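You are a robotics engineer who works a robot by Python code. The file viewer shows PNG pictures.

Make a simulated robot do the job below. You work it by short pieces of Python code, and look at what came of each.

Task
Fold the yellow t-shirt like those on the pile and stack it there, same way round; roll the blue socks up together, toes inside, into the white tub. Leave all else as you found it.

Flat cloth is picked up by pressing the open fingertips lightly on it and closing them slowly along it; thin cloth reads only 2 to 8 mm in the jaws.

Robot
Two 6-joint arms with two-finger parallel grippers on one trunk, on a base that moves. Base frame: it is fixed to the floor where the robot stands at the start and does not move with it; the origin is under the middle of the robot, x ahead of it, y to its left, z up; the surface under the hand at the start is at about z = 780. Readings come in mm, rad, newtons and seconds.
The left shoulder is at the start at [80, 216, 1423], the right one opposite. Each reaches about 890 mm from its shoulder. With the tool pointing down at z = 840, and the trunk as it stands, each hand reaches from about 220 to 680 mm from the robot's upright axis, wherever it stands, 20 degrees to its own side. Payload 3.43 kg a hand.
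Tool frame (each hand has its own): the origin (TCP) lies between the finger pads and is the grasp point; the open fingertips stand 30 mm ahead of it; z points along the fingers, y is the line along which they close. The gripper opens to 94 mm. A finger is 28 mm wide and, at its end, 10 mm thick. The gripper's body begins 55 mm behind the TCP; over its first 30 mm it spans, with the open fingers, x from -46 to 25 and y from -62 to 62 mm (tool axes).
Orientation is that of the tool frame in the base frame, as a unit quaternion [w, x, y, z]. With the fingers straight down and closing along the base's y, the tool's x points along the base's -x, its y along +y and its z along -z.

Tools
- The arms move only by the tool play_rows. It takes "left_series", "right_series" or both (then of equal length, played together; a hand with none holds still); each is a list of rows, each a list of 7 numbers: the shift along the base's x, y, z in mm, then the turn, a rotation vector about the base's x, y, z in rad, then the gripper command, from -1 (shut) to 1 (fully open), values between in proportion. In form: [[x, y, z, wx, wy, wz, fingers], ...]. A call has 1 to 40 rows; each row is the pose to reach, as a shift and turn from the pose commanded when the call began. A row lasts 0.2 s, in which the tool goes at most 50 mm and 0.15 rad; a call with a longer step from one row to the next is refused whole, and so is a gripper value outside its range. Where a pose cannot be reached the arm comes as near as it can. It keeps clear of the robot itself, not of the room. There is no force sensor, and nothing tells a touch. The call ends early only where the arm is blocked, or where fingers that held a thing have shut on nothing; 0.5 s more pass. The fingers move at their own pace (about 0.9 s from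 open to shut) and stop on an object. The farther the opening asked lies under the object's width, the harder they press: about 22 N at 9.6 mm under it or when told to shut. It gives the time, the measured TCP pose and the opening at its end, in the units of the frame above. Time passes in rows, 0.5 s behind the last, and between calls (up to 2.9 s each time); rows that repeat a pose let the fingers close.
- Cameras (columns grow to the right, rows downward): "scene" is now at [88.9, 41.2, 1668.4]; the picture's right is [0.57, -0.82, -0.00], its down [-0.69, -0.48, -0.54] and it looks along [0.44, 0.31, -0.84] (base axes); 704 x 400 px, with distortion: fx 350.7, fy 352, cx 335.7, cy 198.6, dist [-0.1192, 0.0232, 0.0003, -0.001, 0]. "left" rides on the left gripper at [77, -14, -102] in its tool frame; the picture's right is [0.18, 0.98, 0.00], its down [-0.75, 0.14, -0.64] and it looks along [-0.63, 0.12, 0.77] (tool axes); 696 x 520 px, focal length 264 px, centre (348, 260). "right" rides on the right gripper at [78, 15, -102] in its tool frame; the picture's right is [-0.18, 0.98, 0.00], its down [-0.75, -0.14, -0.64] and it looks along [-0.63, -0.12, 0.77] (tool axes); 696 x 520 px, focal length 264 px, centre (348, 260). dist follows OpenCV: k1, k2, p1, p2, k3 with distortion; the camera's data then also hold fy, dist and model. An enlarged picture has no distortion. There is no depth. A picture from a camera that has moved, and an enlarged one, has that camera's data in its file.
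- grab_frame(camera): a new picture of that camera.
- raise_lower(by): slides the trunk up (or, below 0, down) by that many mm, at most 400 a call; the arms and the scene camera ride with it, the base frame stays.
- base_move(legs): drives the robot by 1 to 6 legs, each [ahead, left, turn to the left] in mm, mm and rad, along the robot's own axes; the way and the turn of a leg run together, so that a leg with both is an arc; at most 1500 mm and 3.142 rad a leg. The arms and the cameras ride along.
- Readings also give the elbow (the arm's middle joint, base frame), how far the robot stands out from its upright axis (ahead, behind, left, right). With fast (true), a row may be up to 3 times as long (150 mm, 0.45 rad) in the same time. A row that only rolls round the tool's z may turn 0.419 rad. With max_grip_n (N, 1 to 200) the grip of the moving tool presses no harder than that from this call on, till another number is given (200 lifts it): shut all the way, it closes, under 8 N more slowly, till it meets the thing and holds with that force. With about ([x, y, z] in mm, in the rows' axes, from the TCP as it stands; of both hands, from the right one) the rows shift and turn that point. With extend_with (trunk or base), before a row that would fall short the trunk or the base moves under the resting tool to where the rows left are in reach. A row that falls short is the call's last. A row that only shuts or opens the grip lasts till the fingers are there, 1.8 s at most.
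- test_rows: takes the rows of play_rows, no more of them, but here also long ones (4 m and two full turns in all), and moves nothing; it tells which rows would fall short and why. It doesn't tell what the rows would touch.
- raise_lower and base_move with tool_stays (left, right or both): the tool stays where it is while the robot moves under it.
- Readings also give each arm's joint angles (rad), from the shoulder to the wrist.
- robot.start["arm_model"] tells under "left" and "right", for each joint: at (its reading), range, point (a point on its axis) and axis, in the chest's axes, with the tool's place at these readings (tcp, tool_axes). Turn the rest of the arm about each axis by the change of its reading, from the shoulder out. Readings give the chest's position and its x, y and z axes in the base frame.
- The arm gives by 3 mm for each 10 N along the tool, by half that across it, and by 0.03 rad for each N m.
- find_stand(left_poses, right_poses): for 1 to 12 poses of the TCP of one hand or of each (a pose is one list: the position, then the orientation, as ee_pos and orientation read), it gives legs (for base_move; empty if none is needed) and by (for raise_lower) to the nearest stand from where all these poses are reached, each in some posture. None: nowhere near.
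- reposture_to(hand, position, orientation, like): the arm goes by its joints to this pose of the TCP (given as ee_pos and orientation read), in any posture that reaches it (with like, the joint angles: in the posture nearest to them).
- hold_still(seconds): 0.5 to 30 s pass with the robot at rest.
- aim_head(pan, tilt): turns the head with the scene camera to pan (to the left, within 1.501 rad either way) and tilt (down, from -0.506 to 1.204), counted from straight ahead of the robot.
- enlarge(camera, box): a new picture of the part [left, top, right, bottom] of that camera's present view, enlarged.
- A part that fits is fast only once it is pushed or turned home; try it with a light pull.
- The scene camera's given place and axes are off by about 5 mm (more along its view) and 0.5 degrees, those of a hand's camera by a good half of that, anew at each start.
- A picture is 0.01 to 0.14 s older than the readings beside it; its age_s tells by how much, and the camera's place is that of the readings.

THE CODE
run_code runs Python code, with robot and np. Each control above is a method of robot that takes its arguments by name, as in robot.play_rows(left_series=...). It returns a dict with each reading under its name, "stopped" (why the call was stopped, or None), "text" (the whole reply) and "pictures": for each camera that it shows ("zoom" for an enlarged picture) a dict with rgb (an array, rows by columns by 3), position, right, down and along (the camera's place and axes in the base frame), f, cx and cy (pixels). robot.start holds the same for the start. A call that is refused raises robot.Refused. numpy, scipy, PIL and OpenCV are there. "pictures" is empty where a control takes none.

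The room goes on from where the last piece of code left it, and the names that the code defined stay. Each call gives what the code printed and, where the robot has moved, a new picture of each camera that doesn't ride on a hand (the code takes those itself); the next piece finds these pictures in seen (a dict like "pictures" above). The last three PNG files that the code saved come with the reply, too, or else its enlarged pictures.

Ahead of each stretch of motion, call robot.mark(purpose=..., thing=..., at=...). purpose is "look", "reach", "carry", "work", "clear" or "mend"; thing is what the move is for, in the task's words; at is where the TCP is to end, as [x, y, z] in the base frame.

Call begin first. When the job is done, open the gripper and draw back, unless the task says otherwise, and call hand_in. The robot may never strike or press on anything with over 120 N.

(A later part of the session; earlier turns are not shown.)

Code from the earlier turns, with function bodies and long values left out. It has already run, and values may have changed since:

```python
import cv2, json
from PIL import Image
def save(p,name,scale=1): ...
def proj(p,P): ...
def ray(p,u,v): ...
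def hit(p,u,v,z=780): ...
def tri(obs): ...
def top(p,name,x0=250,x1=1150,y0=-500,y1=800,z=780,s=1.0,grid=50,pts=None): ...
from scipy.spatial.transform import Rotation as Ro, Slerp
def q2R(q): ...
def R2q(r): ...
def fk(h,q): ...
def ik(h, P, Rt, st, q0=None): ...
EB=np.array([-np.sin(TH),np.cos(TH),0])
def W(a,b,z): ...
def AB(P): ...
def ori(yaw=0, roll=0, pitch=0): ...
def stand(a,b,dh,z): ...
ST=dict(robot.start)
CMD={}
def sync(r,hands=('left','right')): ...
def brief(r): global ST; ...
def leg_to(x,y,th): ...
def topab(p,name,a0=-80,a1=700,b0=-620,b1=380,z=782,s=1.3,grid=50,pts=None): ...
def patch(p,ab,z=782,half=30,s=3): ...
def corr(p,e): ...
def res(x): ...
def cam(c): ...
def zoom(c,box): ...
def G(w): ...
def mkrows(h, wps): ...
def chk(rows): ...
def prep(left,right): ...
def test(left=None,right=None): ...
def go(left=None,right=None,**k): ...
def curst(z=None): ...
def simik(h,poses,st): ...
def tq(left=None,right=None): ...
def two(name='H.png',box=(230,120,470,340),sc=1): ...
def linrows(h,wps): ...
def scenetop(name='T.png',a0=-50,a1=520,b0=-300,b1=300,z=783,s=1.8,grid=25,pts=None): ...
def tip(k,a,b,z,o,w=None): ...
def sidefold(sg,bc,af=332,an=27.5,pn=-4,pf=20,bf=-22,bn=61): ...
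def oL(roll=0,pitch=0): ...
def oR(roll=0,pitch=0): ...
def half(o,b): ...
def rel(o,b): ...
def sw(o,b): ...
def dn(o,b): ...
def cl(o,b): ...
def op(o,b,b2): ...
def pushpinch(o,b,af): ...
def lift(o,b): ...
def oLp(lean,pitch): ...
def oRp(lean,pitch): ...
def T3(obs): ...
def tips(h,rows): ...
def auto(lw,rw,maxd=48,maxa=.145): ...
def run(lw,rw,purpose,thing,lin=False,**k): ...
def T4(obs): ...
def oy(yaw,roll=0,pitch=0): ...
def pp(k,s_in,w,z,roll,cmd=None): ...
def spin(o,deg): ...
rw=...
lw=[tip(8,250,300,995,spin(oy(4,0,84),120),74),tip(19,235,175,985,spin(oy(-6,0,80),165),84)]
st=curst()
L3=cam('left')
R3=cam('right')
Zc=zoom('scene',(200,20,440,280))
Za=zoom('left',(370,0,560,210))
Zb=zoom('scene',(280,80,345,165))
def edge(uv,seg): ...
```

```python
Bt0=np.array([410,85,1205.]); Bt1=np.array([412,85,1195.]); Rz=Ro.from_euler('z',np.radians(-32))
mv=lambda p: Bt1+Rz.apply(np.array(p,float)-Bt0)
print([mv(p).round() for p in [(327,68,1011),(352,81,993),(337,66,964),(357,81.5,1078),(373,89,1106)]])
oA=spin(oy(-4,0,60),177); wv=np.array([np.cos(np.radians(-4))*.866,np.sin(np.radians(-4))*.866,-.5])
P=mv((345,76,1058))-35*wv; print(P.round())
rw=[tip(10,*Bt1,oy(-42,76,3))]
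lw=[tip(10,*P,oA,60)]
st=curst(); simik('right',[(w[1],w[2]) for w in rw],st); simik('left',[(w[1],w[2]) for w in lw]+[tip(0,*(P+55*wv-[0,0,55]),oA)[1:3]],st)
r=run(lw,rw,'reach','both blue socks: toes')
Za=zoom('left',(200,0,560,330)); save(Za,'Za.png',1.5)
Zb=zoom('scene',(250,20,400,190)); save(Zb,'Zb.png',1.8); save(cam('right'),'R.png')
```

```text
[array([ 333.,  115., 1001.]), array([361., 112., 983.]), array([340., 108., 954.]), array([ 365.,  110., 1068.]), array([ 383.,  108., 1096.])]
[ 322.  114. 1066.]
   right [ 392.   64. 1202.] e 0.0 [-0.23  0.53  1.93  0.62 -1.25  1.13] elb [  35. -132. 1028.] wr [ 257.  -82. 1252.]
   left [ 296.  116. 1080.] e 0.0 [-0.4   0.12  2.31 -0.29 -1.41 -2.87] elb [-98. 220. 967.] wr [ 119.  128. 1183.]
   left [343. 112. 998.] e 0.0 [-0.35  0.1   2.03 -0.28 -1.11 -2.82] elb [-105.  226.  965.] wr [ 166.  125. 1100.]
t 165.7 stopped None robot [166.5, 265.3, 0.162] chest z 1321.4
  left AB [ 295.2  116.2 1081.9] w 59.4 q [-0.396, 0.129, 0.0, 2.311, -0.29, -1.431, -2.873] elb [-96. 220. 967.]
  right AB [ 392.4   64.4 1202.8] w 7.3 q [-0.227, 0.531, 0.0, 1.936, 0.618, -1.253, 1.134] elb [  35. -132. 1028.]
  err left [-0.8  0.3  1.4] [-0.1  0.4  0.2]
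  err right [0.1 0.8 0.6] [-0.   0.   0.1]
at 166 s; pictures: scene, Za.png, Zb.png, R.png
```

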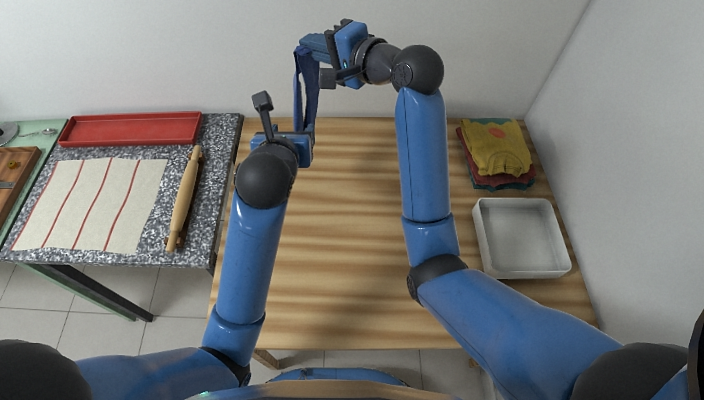

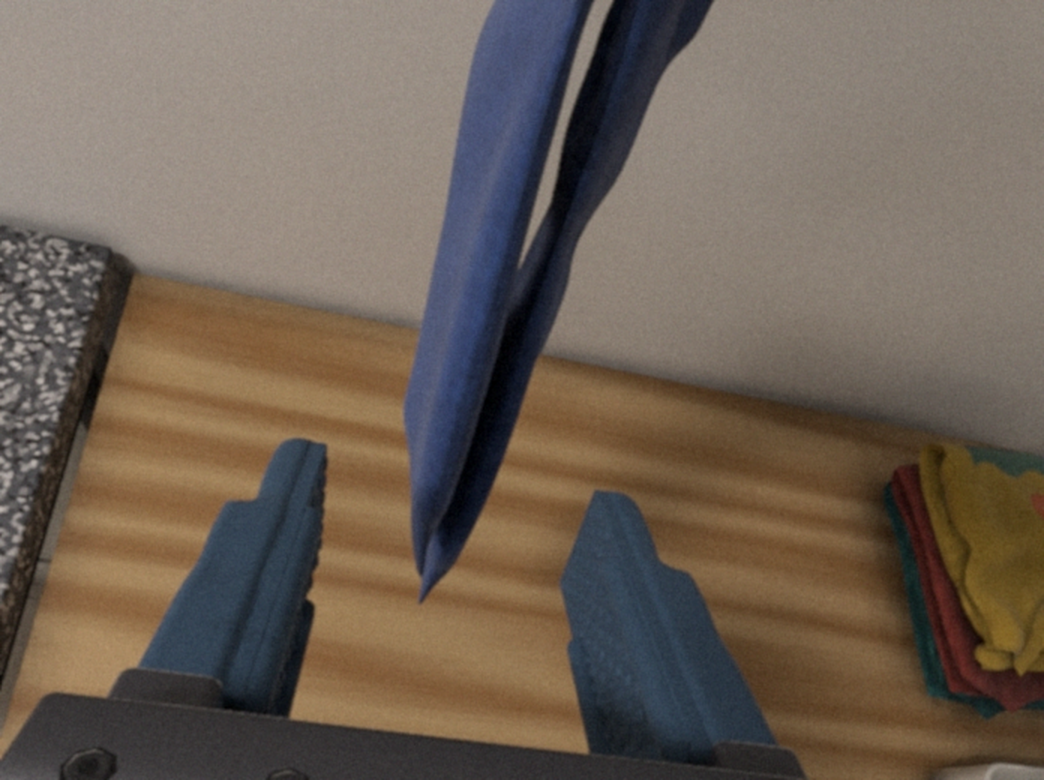

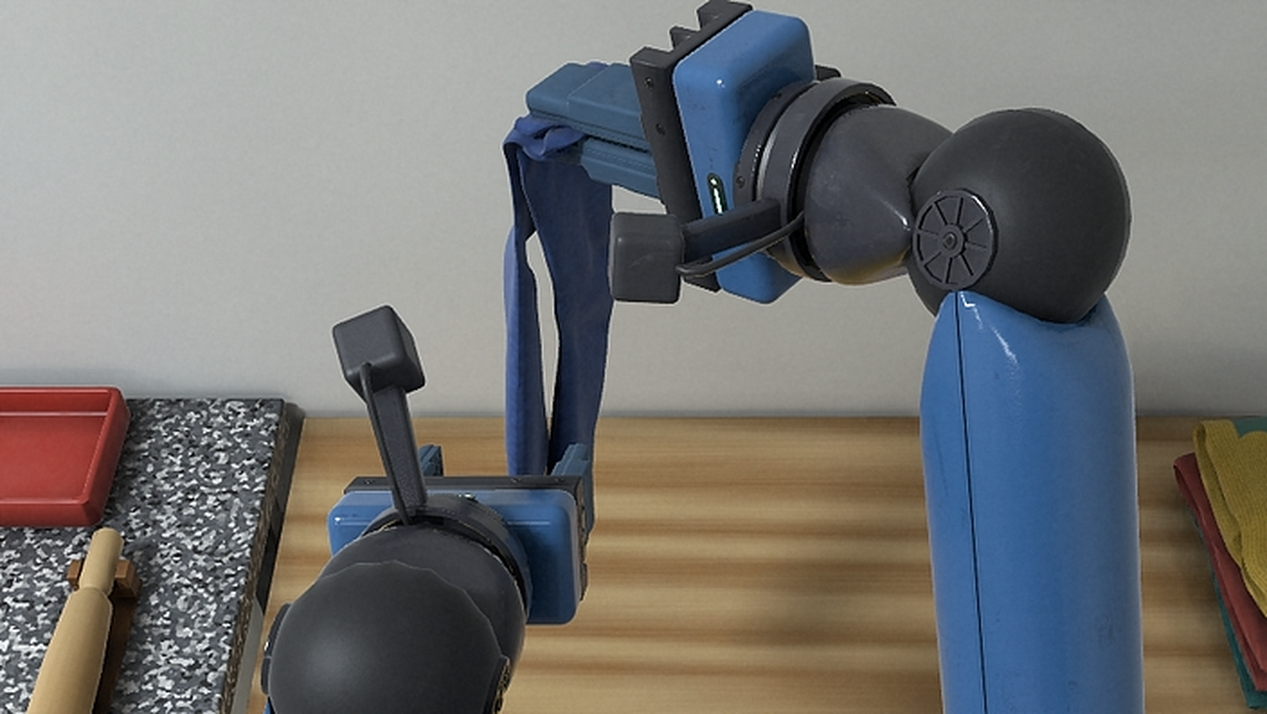

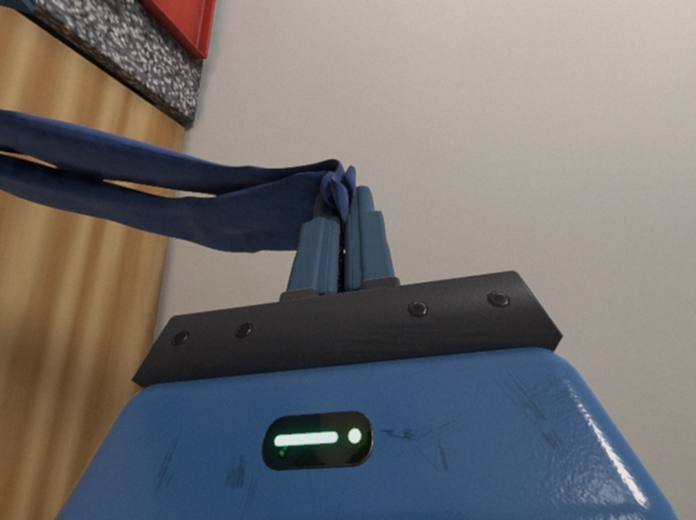

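```python
def ann(p,pts,name,sc=1.5):
    im=np.array(Image.fromarray(p['rgb'].astype(np.uint8)).resize((int(p['rgb'].shape[1]*sc),int(p['rgb'].shape[0]*sc)),Image.LANCZOS))
    for i,q in enumerate(pts):
        u,v=proj(p,W(*q))*sc
        if abs(u)<5000 and abs(v)<5000:
            cv2.circle(im,(int(u),int(v)),4,(255,255,0),1); cv2.putText(im,str(i),(int(u)+6,int(v)),0,.5,(255,255,0),1)
    if name: Image.fromarray(im).save(name)
    return im
pts=[mv(p) for p in [(327,68,1011),(352,81,993),(337,66,964),(361,76,945),(345,76,1058),(357,81.5,1078),(373,89,1106),(410,127,1083)]]
_=ann(Za,pts,'Za.png'); _=ann(zoom('right',(0,60,380,300)),pts,'R.png'); _=ann(Zb,pts,'Zb.png',1.8)
```

```text
at 166 s; pictures: Za.png, R.png, Zb.png
```

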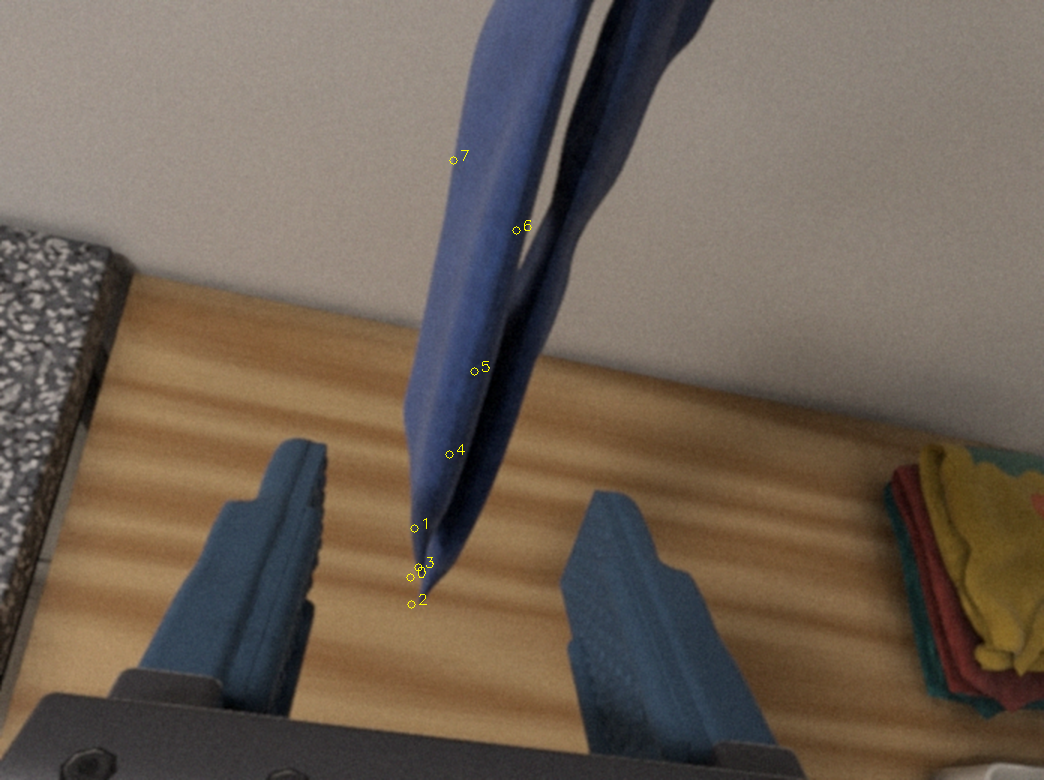

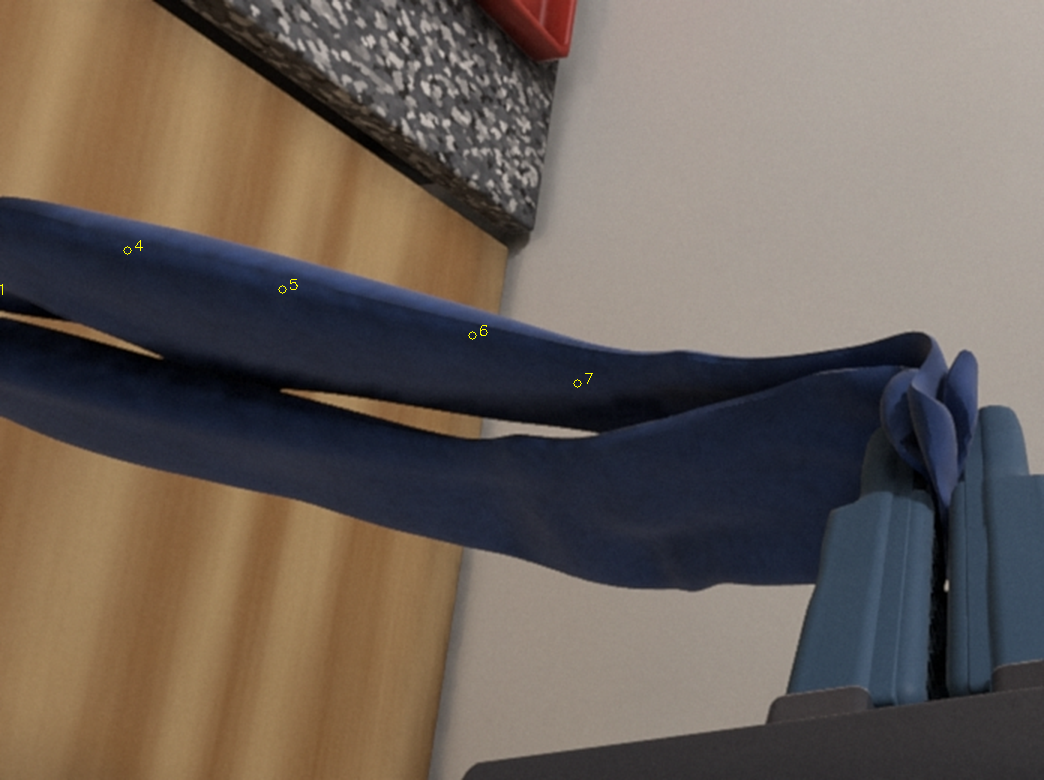

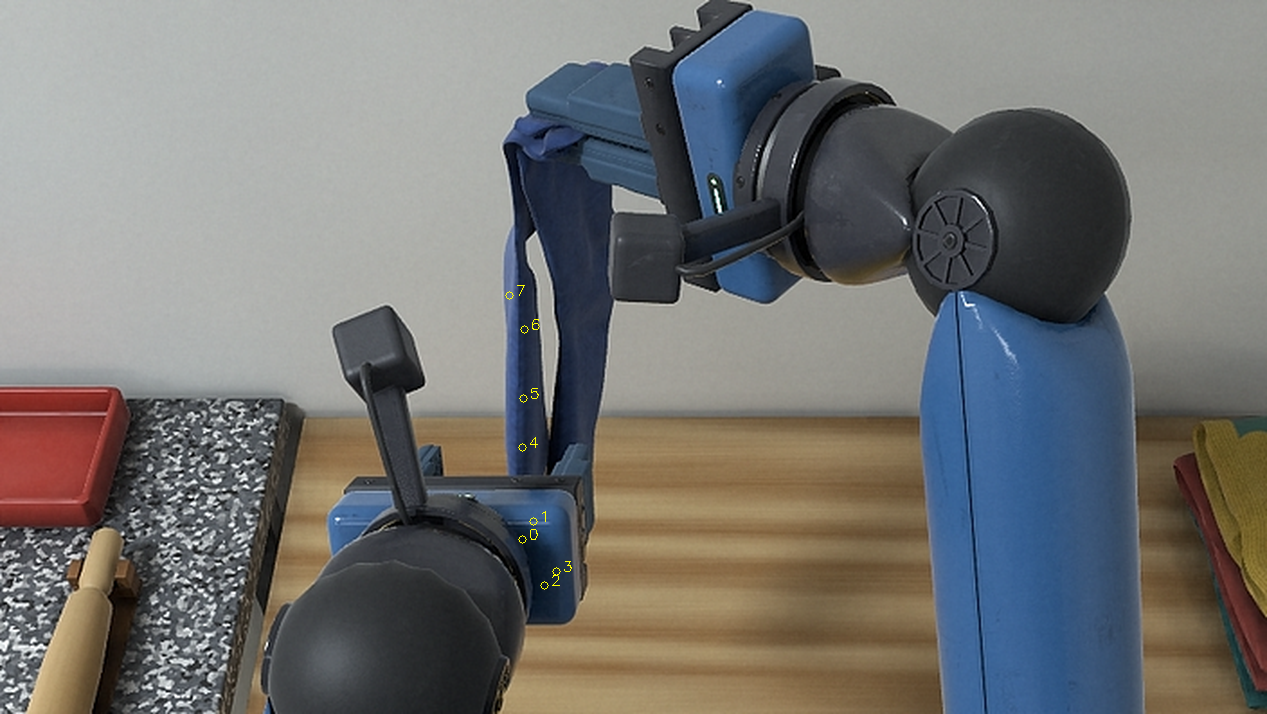

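```python
ZRr=zoom('right',(0,60,380,300))
def hitb(p,u,v,b):
    d=ray(p,u,v); o=np.asarray(p['position']); t=(b-AB(o)[1])/(d@EB); return AB(o+t*d)
tipL=AB(CMD['left'][0]+30*CMD['left'][1].apply([0,0,1])); up=np.array([.5*np.cos(np.radians(-4)),.5*np.sin(np.radians(-4)),.866])
for n,uv,b in [('s1',(10,198),112),('s1',(130,217),111),('s1',(285,255),109),('s1',(470,308),107),('s2',(10,316),103),('s2',(160,358),100),('s2',(285,392),98),('s2',(470,437),96)]:
    X=hitb(ZRr,uv[0]/1.5,uv[1]/1.5,b); print(n,X.round(),'ahead',((X-tipL)@wv).round(),'up',((X-tipL)@up).round())
```

```text
s1 [ 337.  112. 1048.] ahead 22.0 up -7.0
s1 [ 344.  111. 1066.] ahead 19.0 up 12.0
s1 [ 354.  109. 1087.] ahead 18.0 up 35.0
s1 [ 371.  107. 1109.] ahead 21.0 up 63.0
s2 [ 355.  103. 1007.] ahead 59.0 up -34.0
s2 [ 370.  100. 1026.] ahead 62.0 up -10.0
s2 [ 384.   98. 1041.] ahead 67.0 up 10.0
s2 [ 410.   96. 1067.] ahead 76.0 up 45.0
at 166 s; pictures: 355_zoom.png
```

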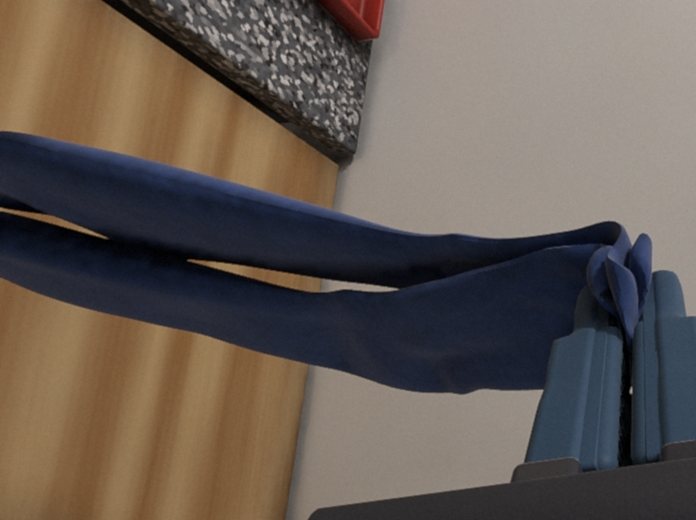

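```python
Pg=tipL+44*wv+14*up; Pg[1]=109; print(Pg.round())
lw=[tip(4,*Pg,oA,40),tip(7,*Pg,oA,0),tip(8,*Pg,oA,0)]
r=run(lw,None,'reach','short blue sock: edge of the foot',lin=True)
save(zoom('right',(0,60,380,300)),'R.png',1.3); save(zoom('left',(200,0,560,330)),'L.png',1.3)
```

```text
[ 367.  109. 1056.]
t 177.7 stopped None robot [166.5, 265.3, 0.162] chest z 1321.4
  left AB [ 339.9  111.3 1071.5] w 2.7 q [-0.361, 0.208, 0.0, 2.159, -0.264, -1.354, -2.876] elb [-69. 212. 975.]
  right AB [ 392.5   64.3 1202.7] w 7.3 q [-0.227, 0.532, 0.0, 1.934, 0.62, -1.255, 1.133] elb [  36. -132. 1028.]
  err left [-1.1  0.3  0.9] [-0.1  0.4  0.2]
at 178 s; pictures: scene, R.png, L.png
```

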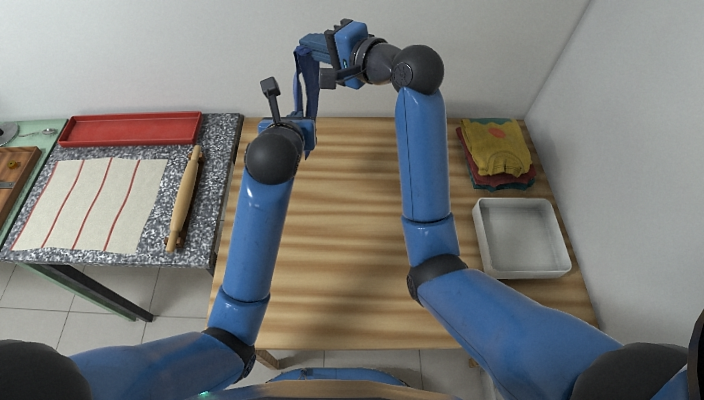

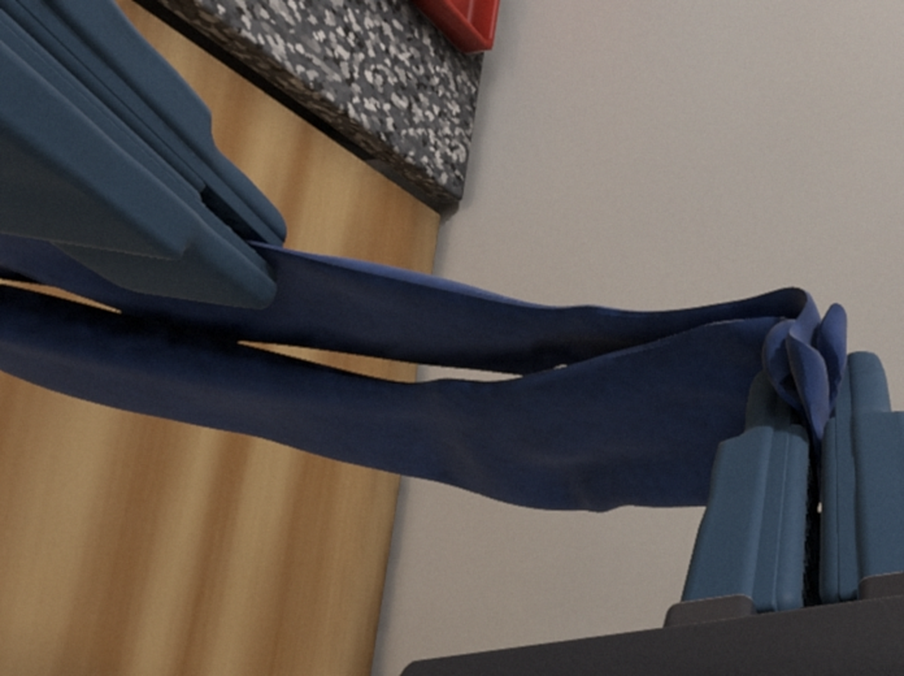

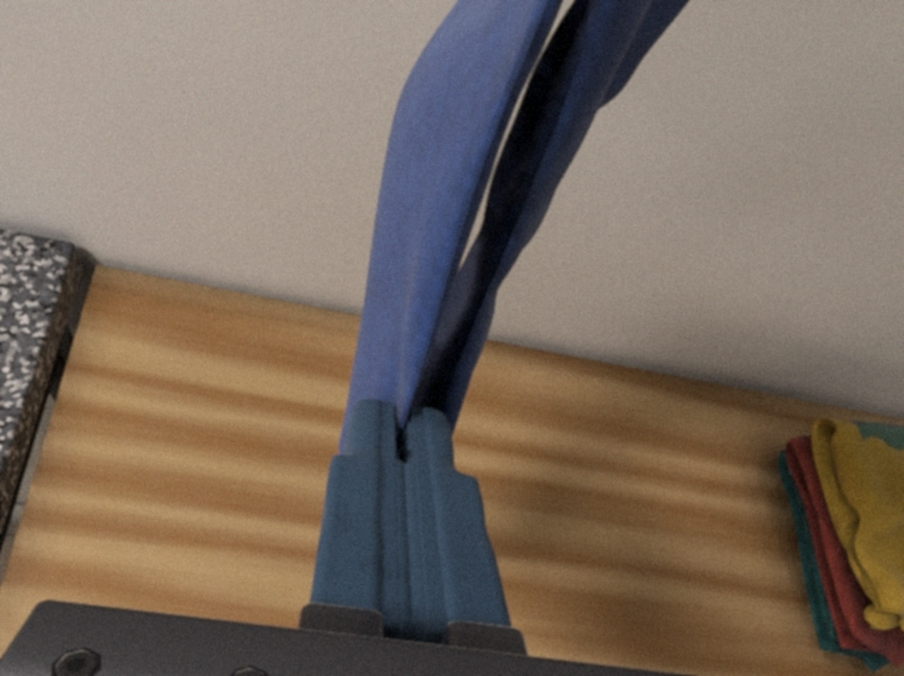

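```python
robot.mark(purpose='work',thing='short blue sock: draw it level with its mate',at=(W(*(Pg+[6,3,-52]))-30*oA.apply([0,0,1])).round().tolist())
r=robot.play_rows(right_series=[[0,0,0,0,0,0,-1]],max_grip_n=4); print(r['right_width'],r['stopped'])
lw=[tip(8,*(Pg+[6,3,-52]),oA,0)]
r=go(lw,None)
save(zoom('right',(0,60,380,300)),'R.png',1.3); save(zoom('left',(200,0,560,330)),'L.png',1.3); save(zoom('scene',(250,20,400,190)),'Zb.png',1.5)
```

```text
7.3 None
t 180.0 stopped None robot [166.5, 265.3, 0.162] chest z 1321.4
  left AB [ 346.6  115.  1022.2] w 2.7 q [-0.346, 0.136, 0.0, 2.065, -0.264, -1.182, -2.841] elb [-93. 222. 967.]
  right AB [ 392.5   64.6 1201.4] w 7.6 q [-0.227, 0.532, 0.0, 1.932, 0.618, -1.258, 1.133] elb [  36. -132. 1028.]
  err left [-0.5  1.1  3.6] [-0.1 -0.1  0.1]
at 180 s; pictures: scene, R.png, L.png, Zb.png
```

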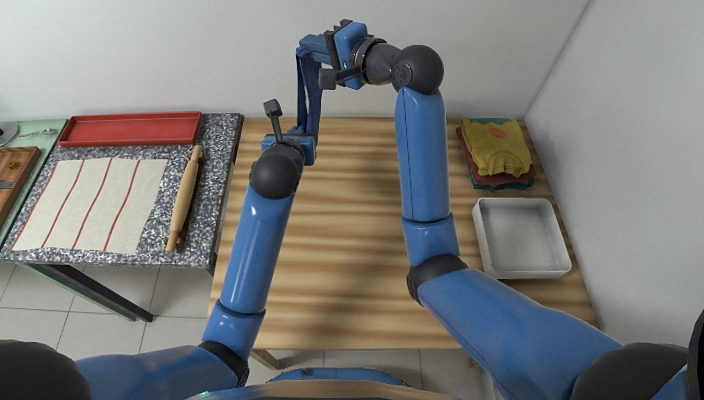

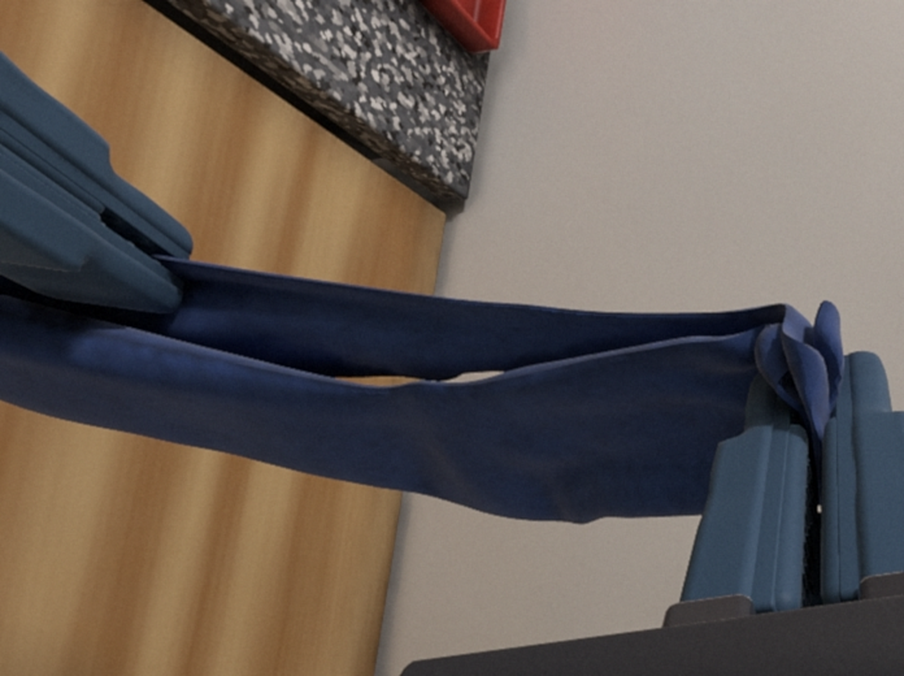

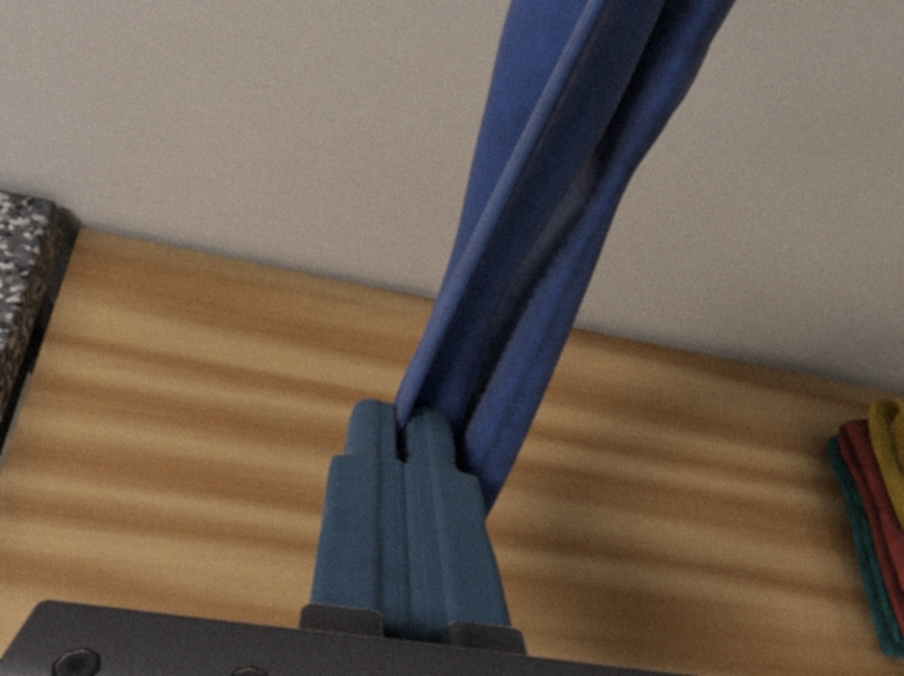

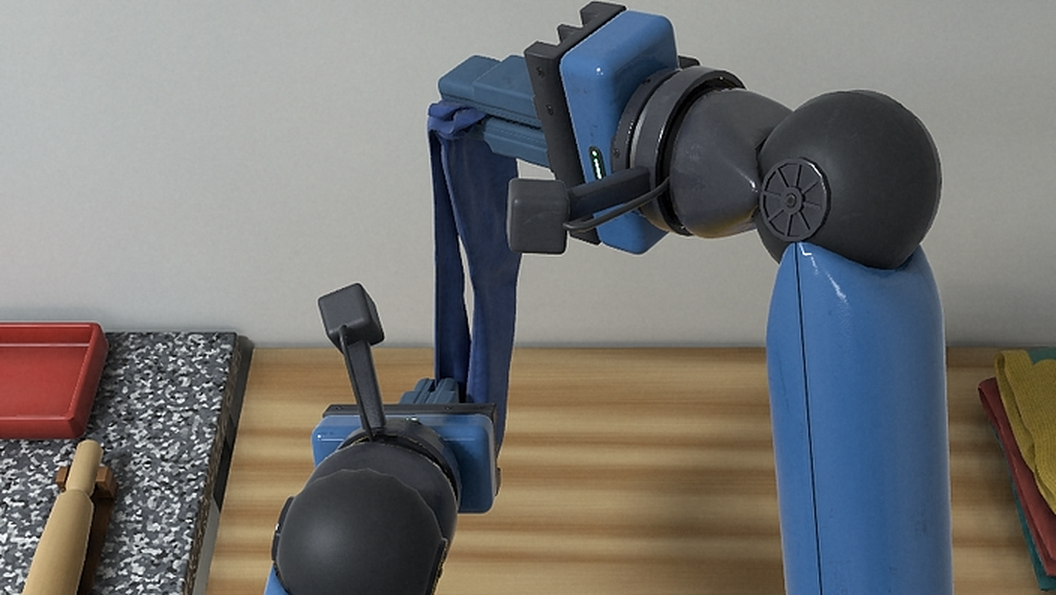

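```python
r=robot.play_rows(right_series=[[0,0,0,0,0,0,-1]]*2,max_grip_n=1.5); brief(r)
print('errL',(np.array(r['left_ee_pos'])-CMD['left'][0]).round(1),'errR',(np.array(r['right_ee_pos'])-CMD['right'][0]).round(1))
save(zoom('right',(0,60,380,300)),'R.png',1.3); save(zoom('left',(200,0,560,330)),'L.png',1.3)
```

```text
t 180.5 stopped None robot [166.5, 265.3, 0.162] chest z 1321.4
  left AB [ 346.6  115.1 1022.2] w 3.0 q [-0.346, 0.134, 0.0, 2.065, -0.264, -1.182, -2.841] elb [-93. 222. 967.]
  right AB [ 392.4   64.5 1201.7] w 7.8 q [-0.227, 0.532, 0.0, 1.934, 0.618, -1.258, 1.133] elb [  36. -132. 1028.]
errL [-0.5  1.2  3.6] errR [ 0.1  0.9 -0.5]
at 181 s; pictures: scene, R.png, L.png
```

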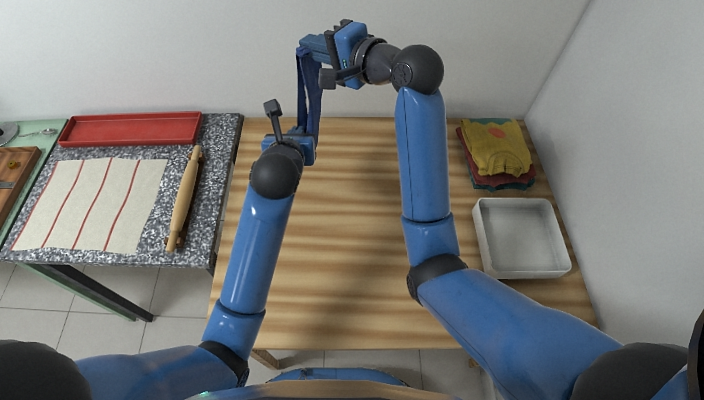

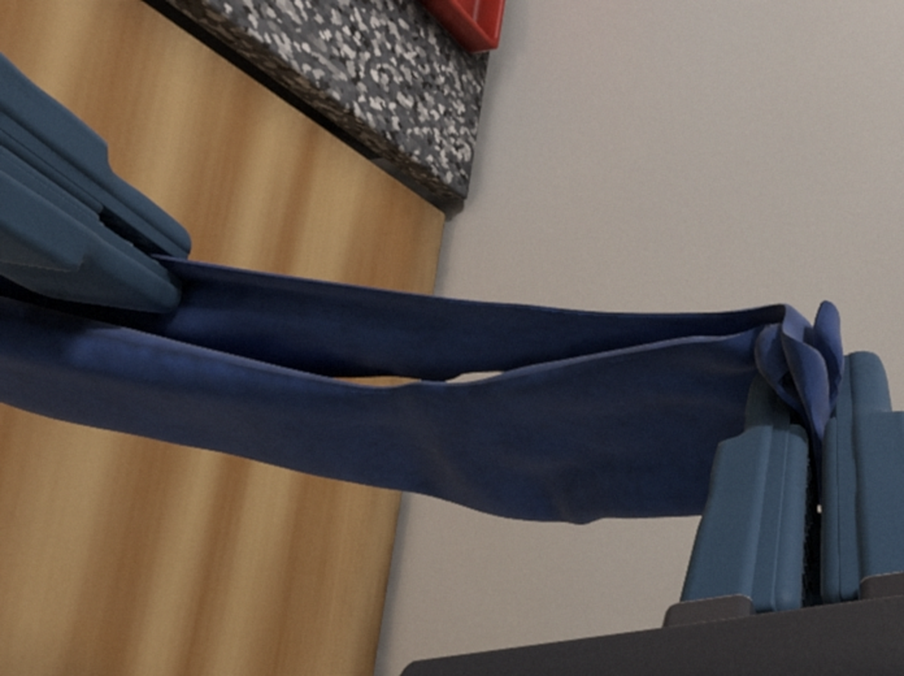

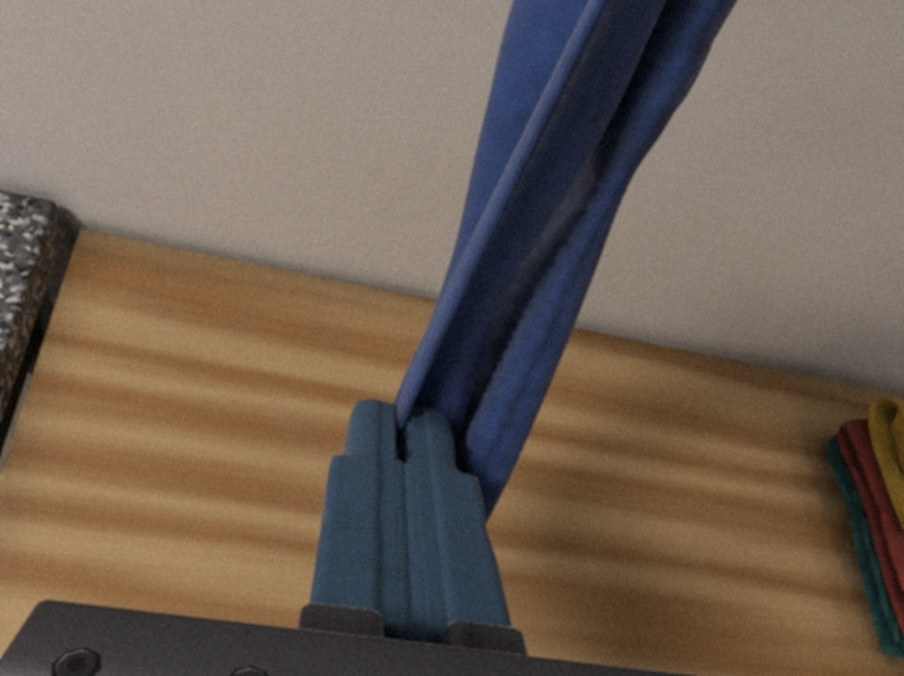

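```python
robot.mark(purpose='mend',thing='short blue sock: draw it level with its mate',at=(W(*(Pg+[6,3,-55]))-30*oA.apply([0,0,1])).round().tolist())
r=go([tip(5,*(Pg+[2,1,-16]),oA,0)],None)
r=robot.play_rows(right_series=[[0,0,0,0,0,0,G(11.3)]],max_grip_n=200); CMD['right'][2]=G(11.3); print(r['right_width'],r['stopped'])
print('errL',(np.array(r['left_ee_pos'])-CMD['left'][0]).round(1))
save(zoom('right',(0,60,380,300)),'R.png',1.3); save(zoom('left',(200,0,560,330)),'L.png',1.3)
```

```text
t 182.0 stopped None robot [166.5, 265.3, 0.162] chest z 1321.4
  left AB [ 341.8  112.9 1056. ] w 2.7 q [-0.354, 0.183, 0.0, 2.133, -0.262, -1.304, -2.868] elb [-77. 215. 972.]
  right AB [ 392.5   64.2 1202.9] w 7.3 q [-0.227, 0.532, 0.0, 1.934, 0.62, -1.255, 1.134] elb [  36. -132. 1028.]
  err left [-1.3  0.9  1.4] [-0.1  0.4  0.2]
11.6 None
errL [-1.   0.9  1.2]
at 183 s; pictures: scene, R.png, L.png
```

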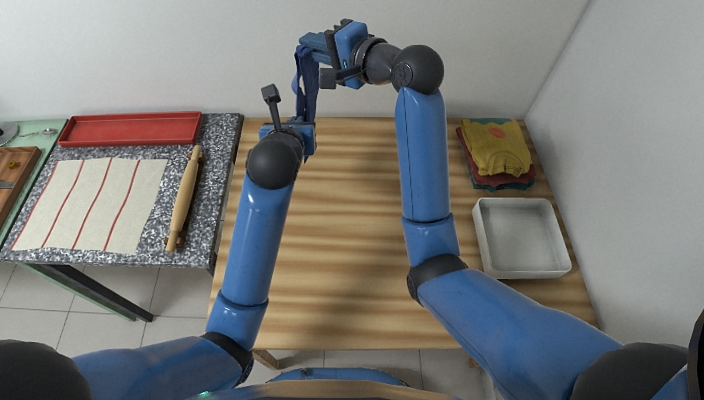

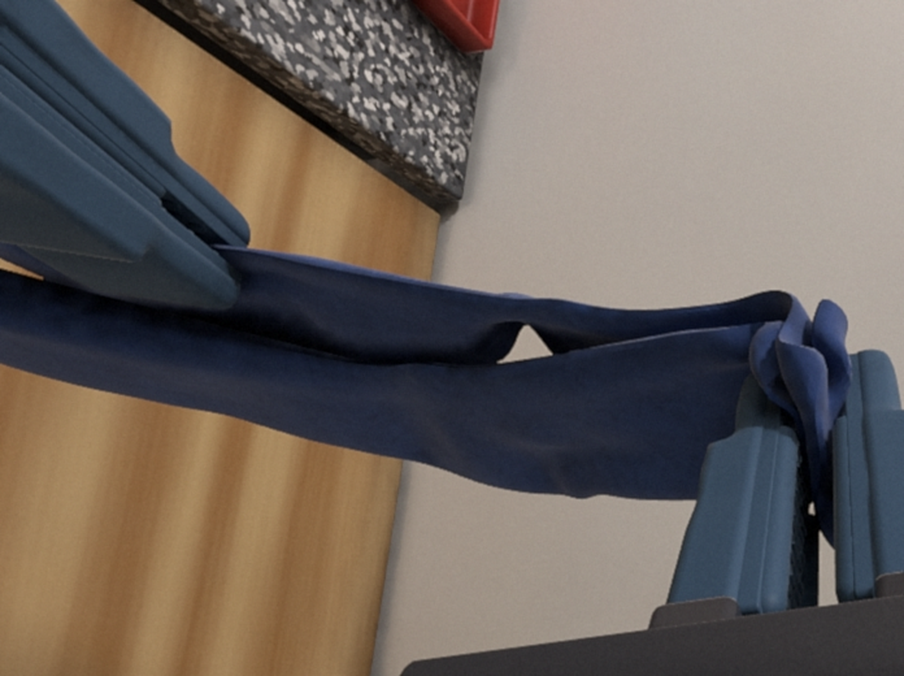

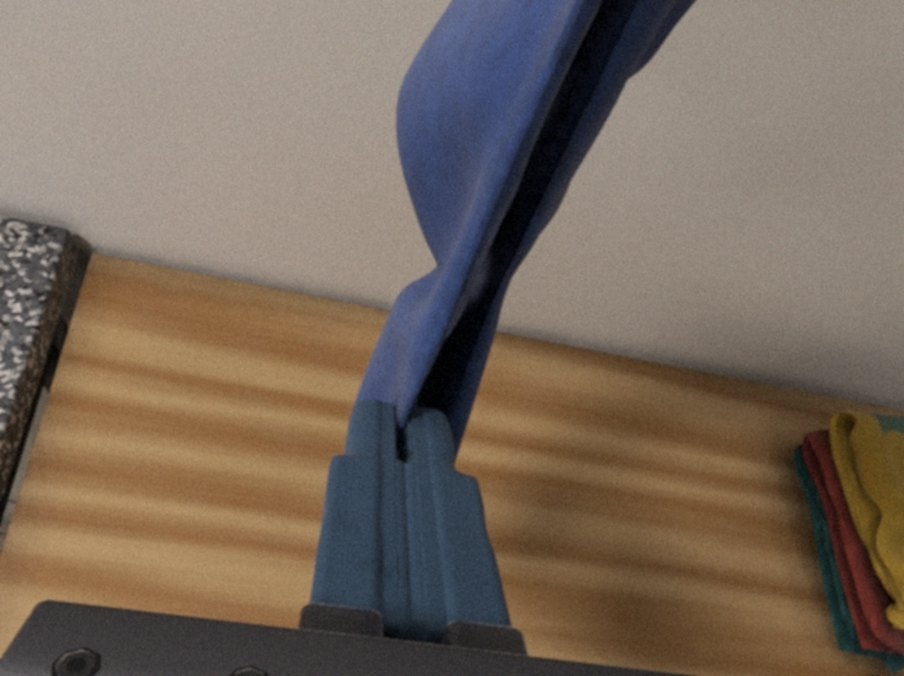

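```python
r=go([tip(8,*(Pg+[8,3,-52]),oA,0)],None)
save(zoom('right',(0,60,380,300)),'R.png',1.3); save(zoom('left',(200,0,560,330)),'L.png',1.3)
```

```text
t 185.3 stopped None robot [166.5, 265.3, 0.162] chest z 1321.4
  left AB [ 347.9  114.5 1020.2] w 2.7 q [-0.346, 0.14, 0.0, 2.058, -0.264, -1.183, -2.841] elb [-92. 222. 968.]
  right AB [ 392.8   64.5 1201.9] w 12.4 q [-0.227, 0.532, 0.0, 1.932, 0.618, -1.255, 1.133] elb [  36. -132. 1028.]
  err left [-1.2  0.5  1.6] [-0.1  0.3  0.2]
at 185 s; pictures: scene, R.png, L.png
```

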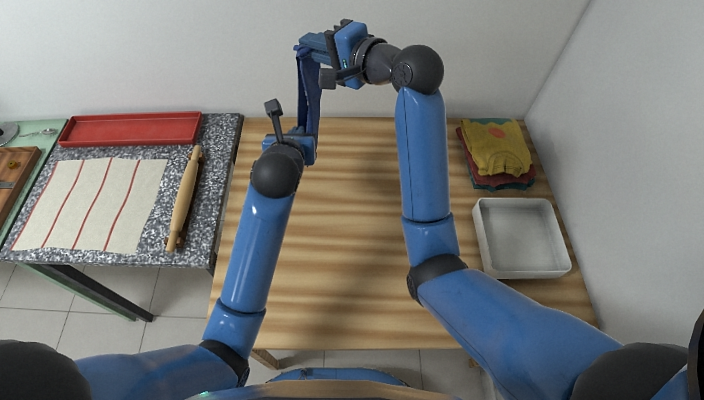

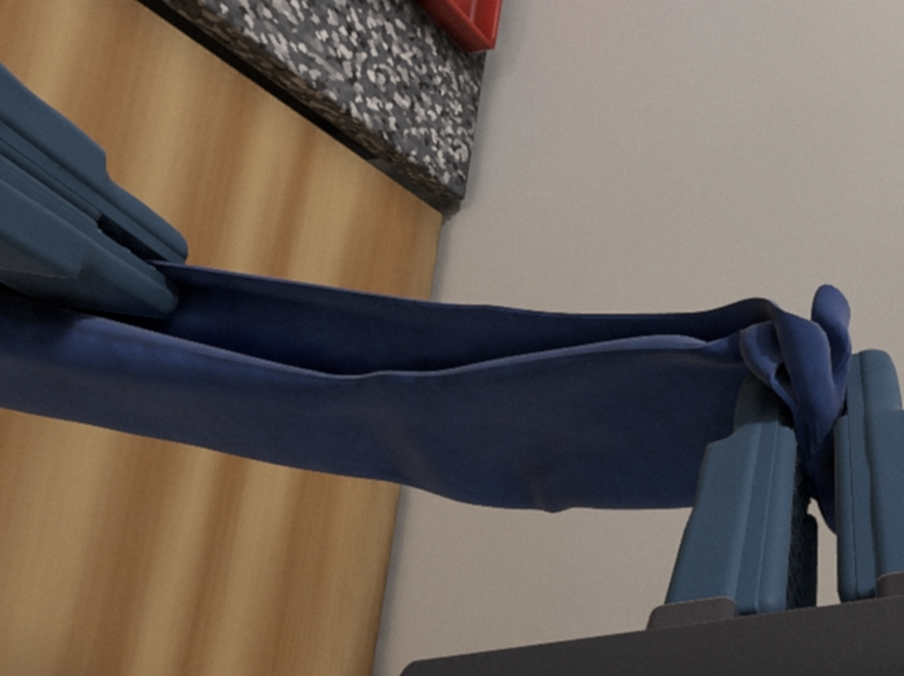

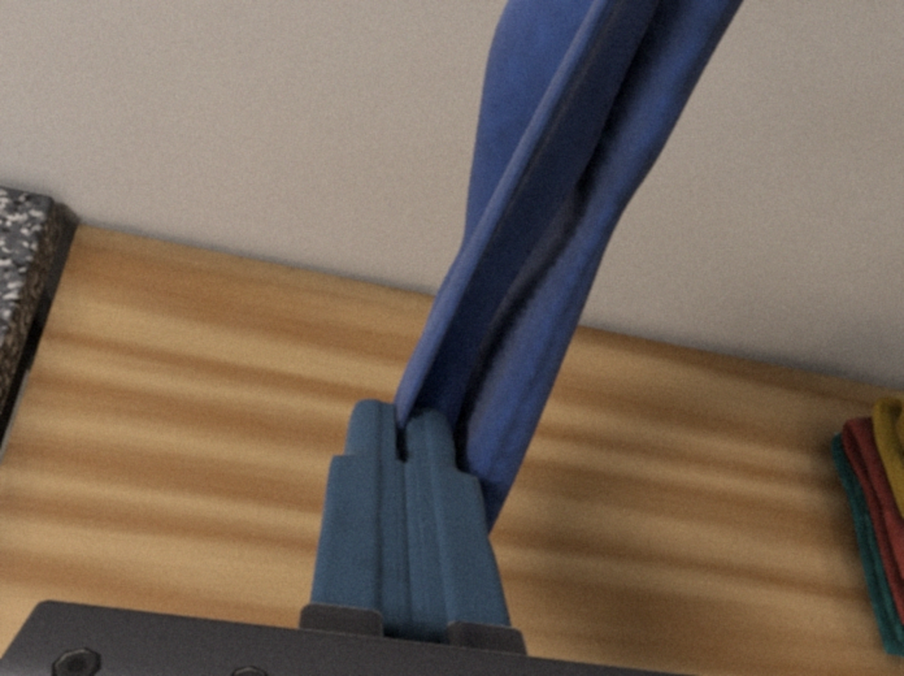

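```python
ZRr=zoom('right',(0,60,380,300)); Za=zoom('left',(200,0,560,330))
tipL=AB(np.array(ST['left_ee_pos'])+30*q2R(ST['left_orientation']).apply([0,0,1])); print(tipL)
for uv in [(90,318),(200,348),(300,372),(400,372)]:
    for b in (104,98,92):
        X=hitb(ZRr,uv[0]/1.3,uv[1]/1.3,b); print(uv,b,X.round(),'ahead',((X-tipL)@wv).round(),'up',((X-tipL)@up).round(),'in left',(proj(Za,W(*X))*1.3).round())
save(zoom('scene',(270,20,360,150)),'Zb.png',2); save(zoom('right',(240,110,400,260)),'R.png',1.5)
```

```text
[ 373.717   112.7775 1005.0761]
(90, 318) 104 [380. 104. 982.] ahead 17.0 up -16.0 in left [401. 471.]
(90, 318) 98 [ 369.   98. 1008.] ahead -5.0 up 1.0 in left [441. 470.]
(90, 318) 92 [ 358.   92. 1034.] ahead -27.0 up 18.0 in left [499. 470.]
(200, 348) 104 [402. 104. 988.] ahead 34.0 up 0.0 in left [408. 401.]
(200, 348) 98 [ 389.   98. 1014.] ahead 10.0 up 15.0 in left [449. 397.]
(200, 348) 92 [ 376.   92. 1039.] ahead -14.0 up 31.0 in left [507. 390.]
(300, 372) 104 [ 424.  104. 1000.] ahead 47.0 up 21.0 in left [420. 324.]
(300, 372) 98 [ 409.   98. 1024.] ahead 22.0 up 34.0 in left [462. 314.]
(300, 372) 92 [ 393.   92. 1048.] ahead -3.0 up 47.0 in left [522. 301.]
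(400, 372) 104 [ 426.  104. 1043.] ahead 27.0 up 59.0 in left [465. 203.]
(400, 372) 98 [ 410.   98. 1062.] ahead 4.0 up 68.0 in left [523. 181.]
(400, 372) 92 [ 394.   92. 1082.] ahead -19.0 up 78.0 in left [611. 149.]
at 185 s; pictures: Zb.png, R.png
```

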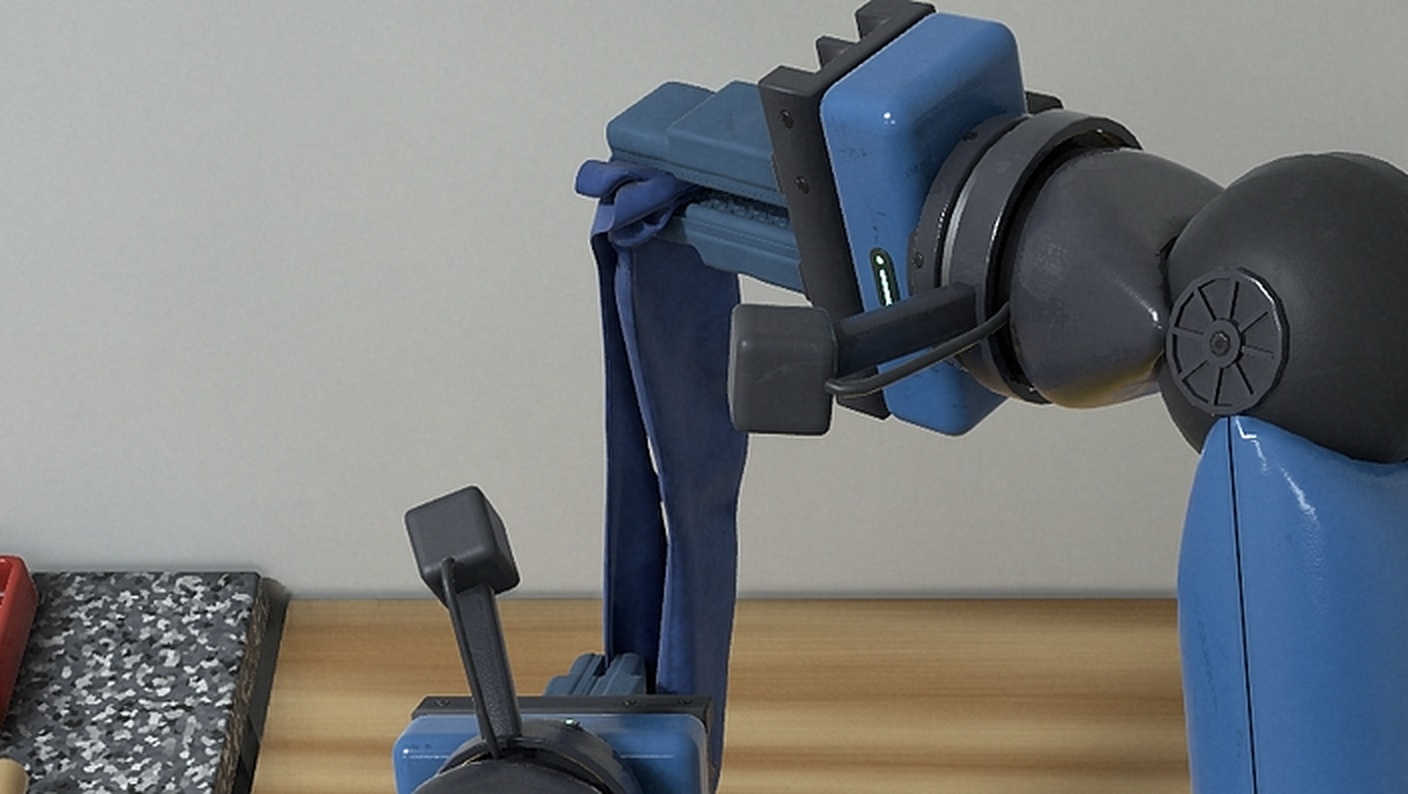

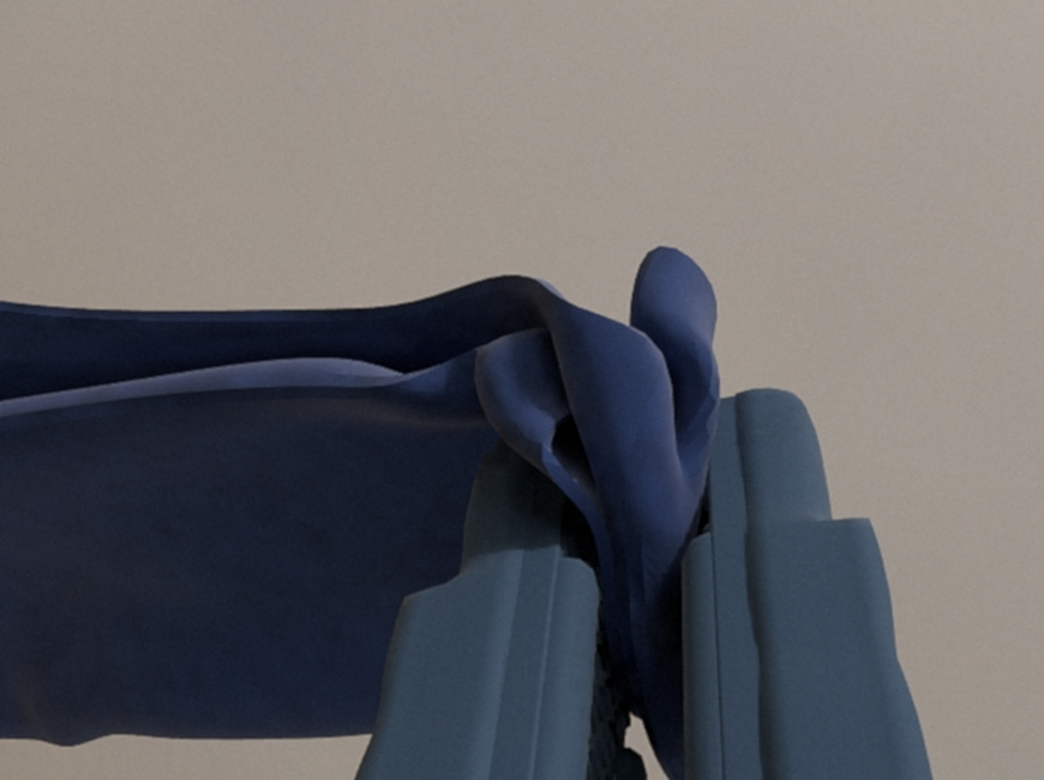

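```python
robot.mark(purpose='reach',thing='both blue socks: toes',at=(W(338,106,985)-30*oA.apply([0,0,1])).round().tolist())
r=robot.play_rows(right_series=[[0,0,0,0,0,0,-1]]); CMD['right'][2]=-1; print(r['right_width'],r['stopped'])
lw=[tip(2,*(Pg+[6,3,-44]),oA,0),tip(4,*(Pg+[6,1,-44]),oA,44),tip(8,318,106,1012,oA,62)]
r=go(linrows('left',lw),None)
ZRr=zoom('right',(0,60,380,300)); Za=zoom('left',(200,0,560,330)); Zb=zoom('scene',(250,20,400,190))
save(ZRr,'R.png',1.3); save(Za,'L.png',1.3); save(Zb,'Zb.png',1.8)
```

```text
7.8 None
t 192.7 stopped None robot [166.5, 265.3, 0.162] chest z 1321.4
  left AB [ 290.9  108.7 1027.8] w 62.4 q [-0.424, 0.023, 0.0, 2.229, -0.328, -1.255, -2.794] elb [-132.  233.  960.]
  right AB [ 392.2   64.4 1202.5] w 7.6 q [-0.225, 0.531, 0.0, 1.934, 0.623, -1.253, 1.136] elb [  35. -132. 1028.]
  err left [-1.3  0.7  0.8] [-0.1  0.3  0.2]
at 193 s; pictures: scene, R.png, L.png, Zb.png
```

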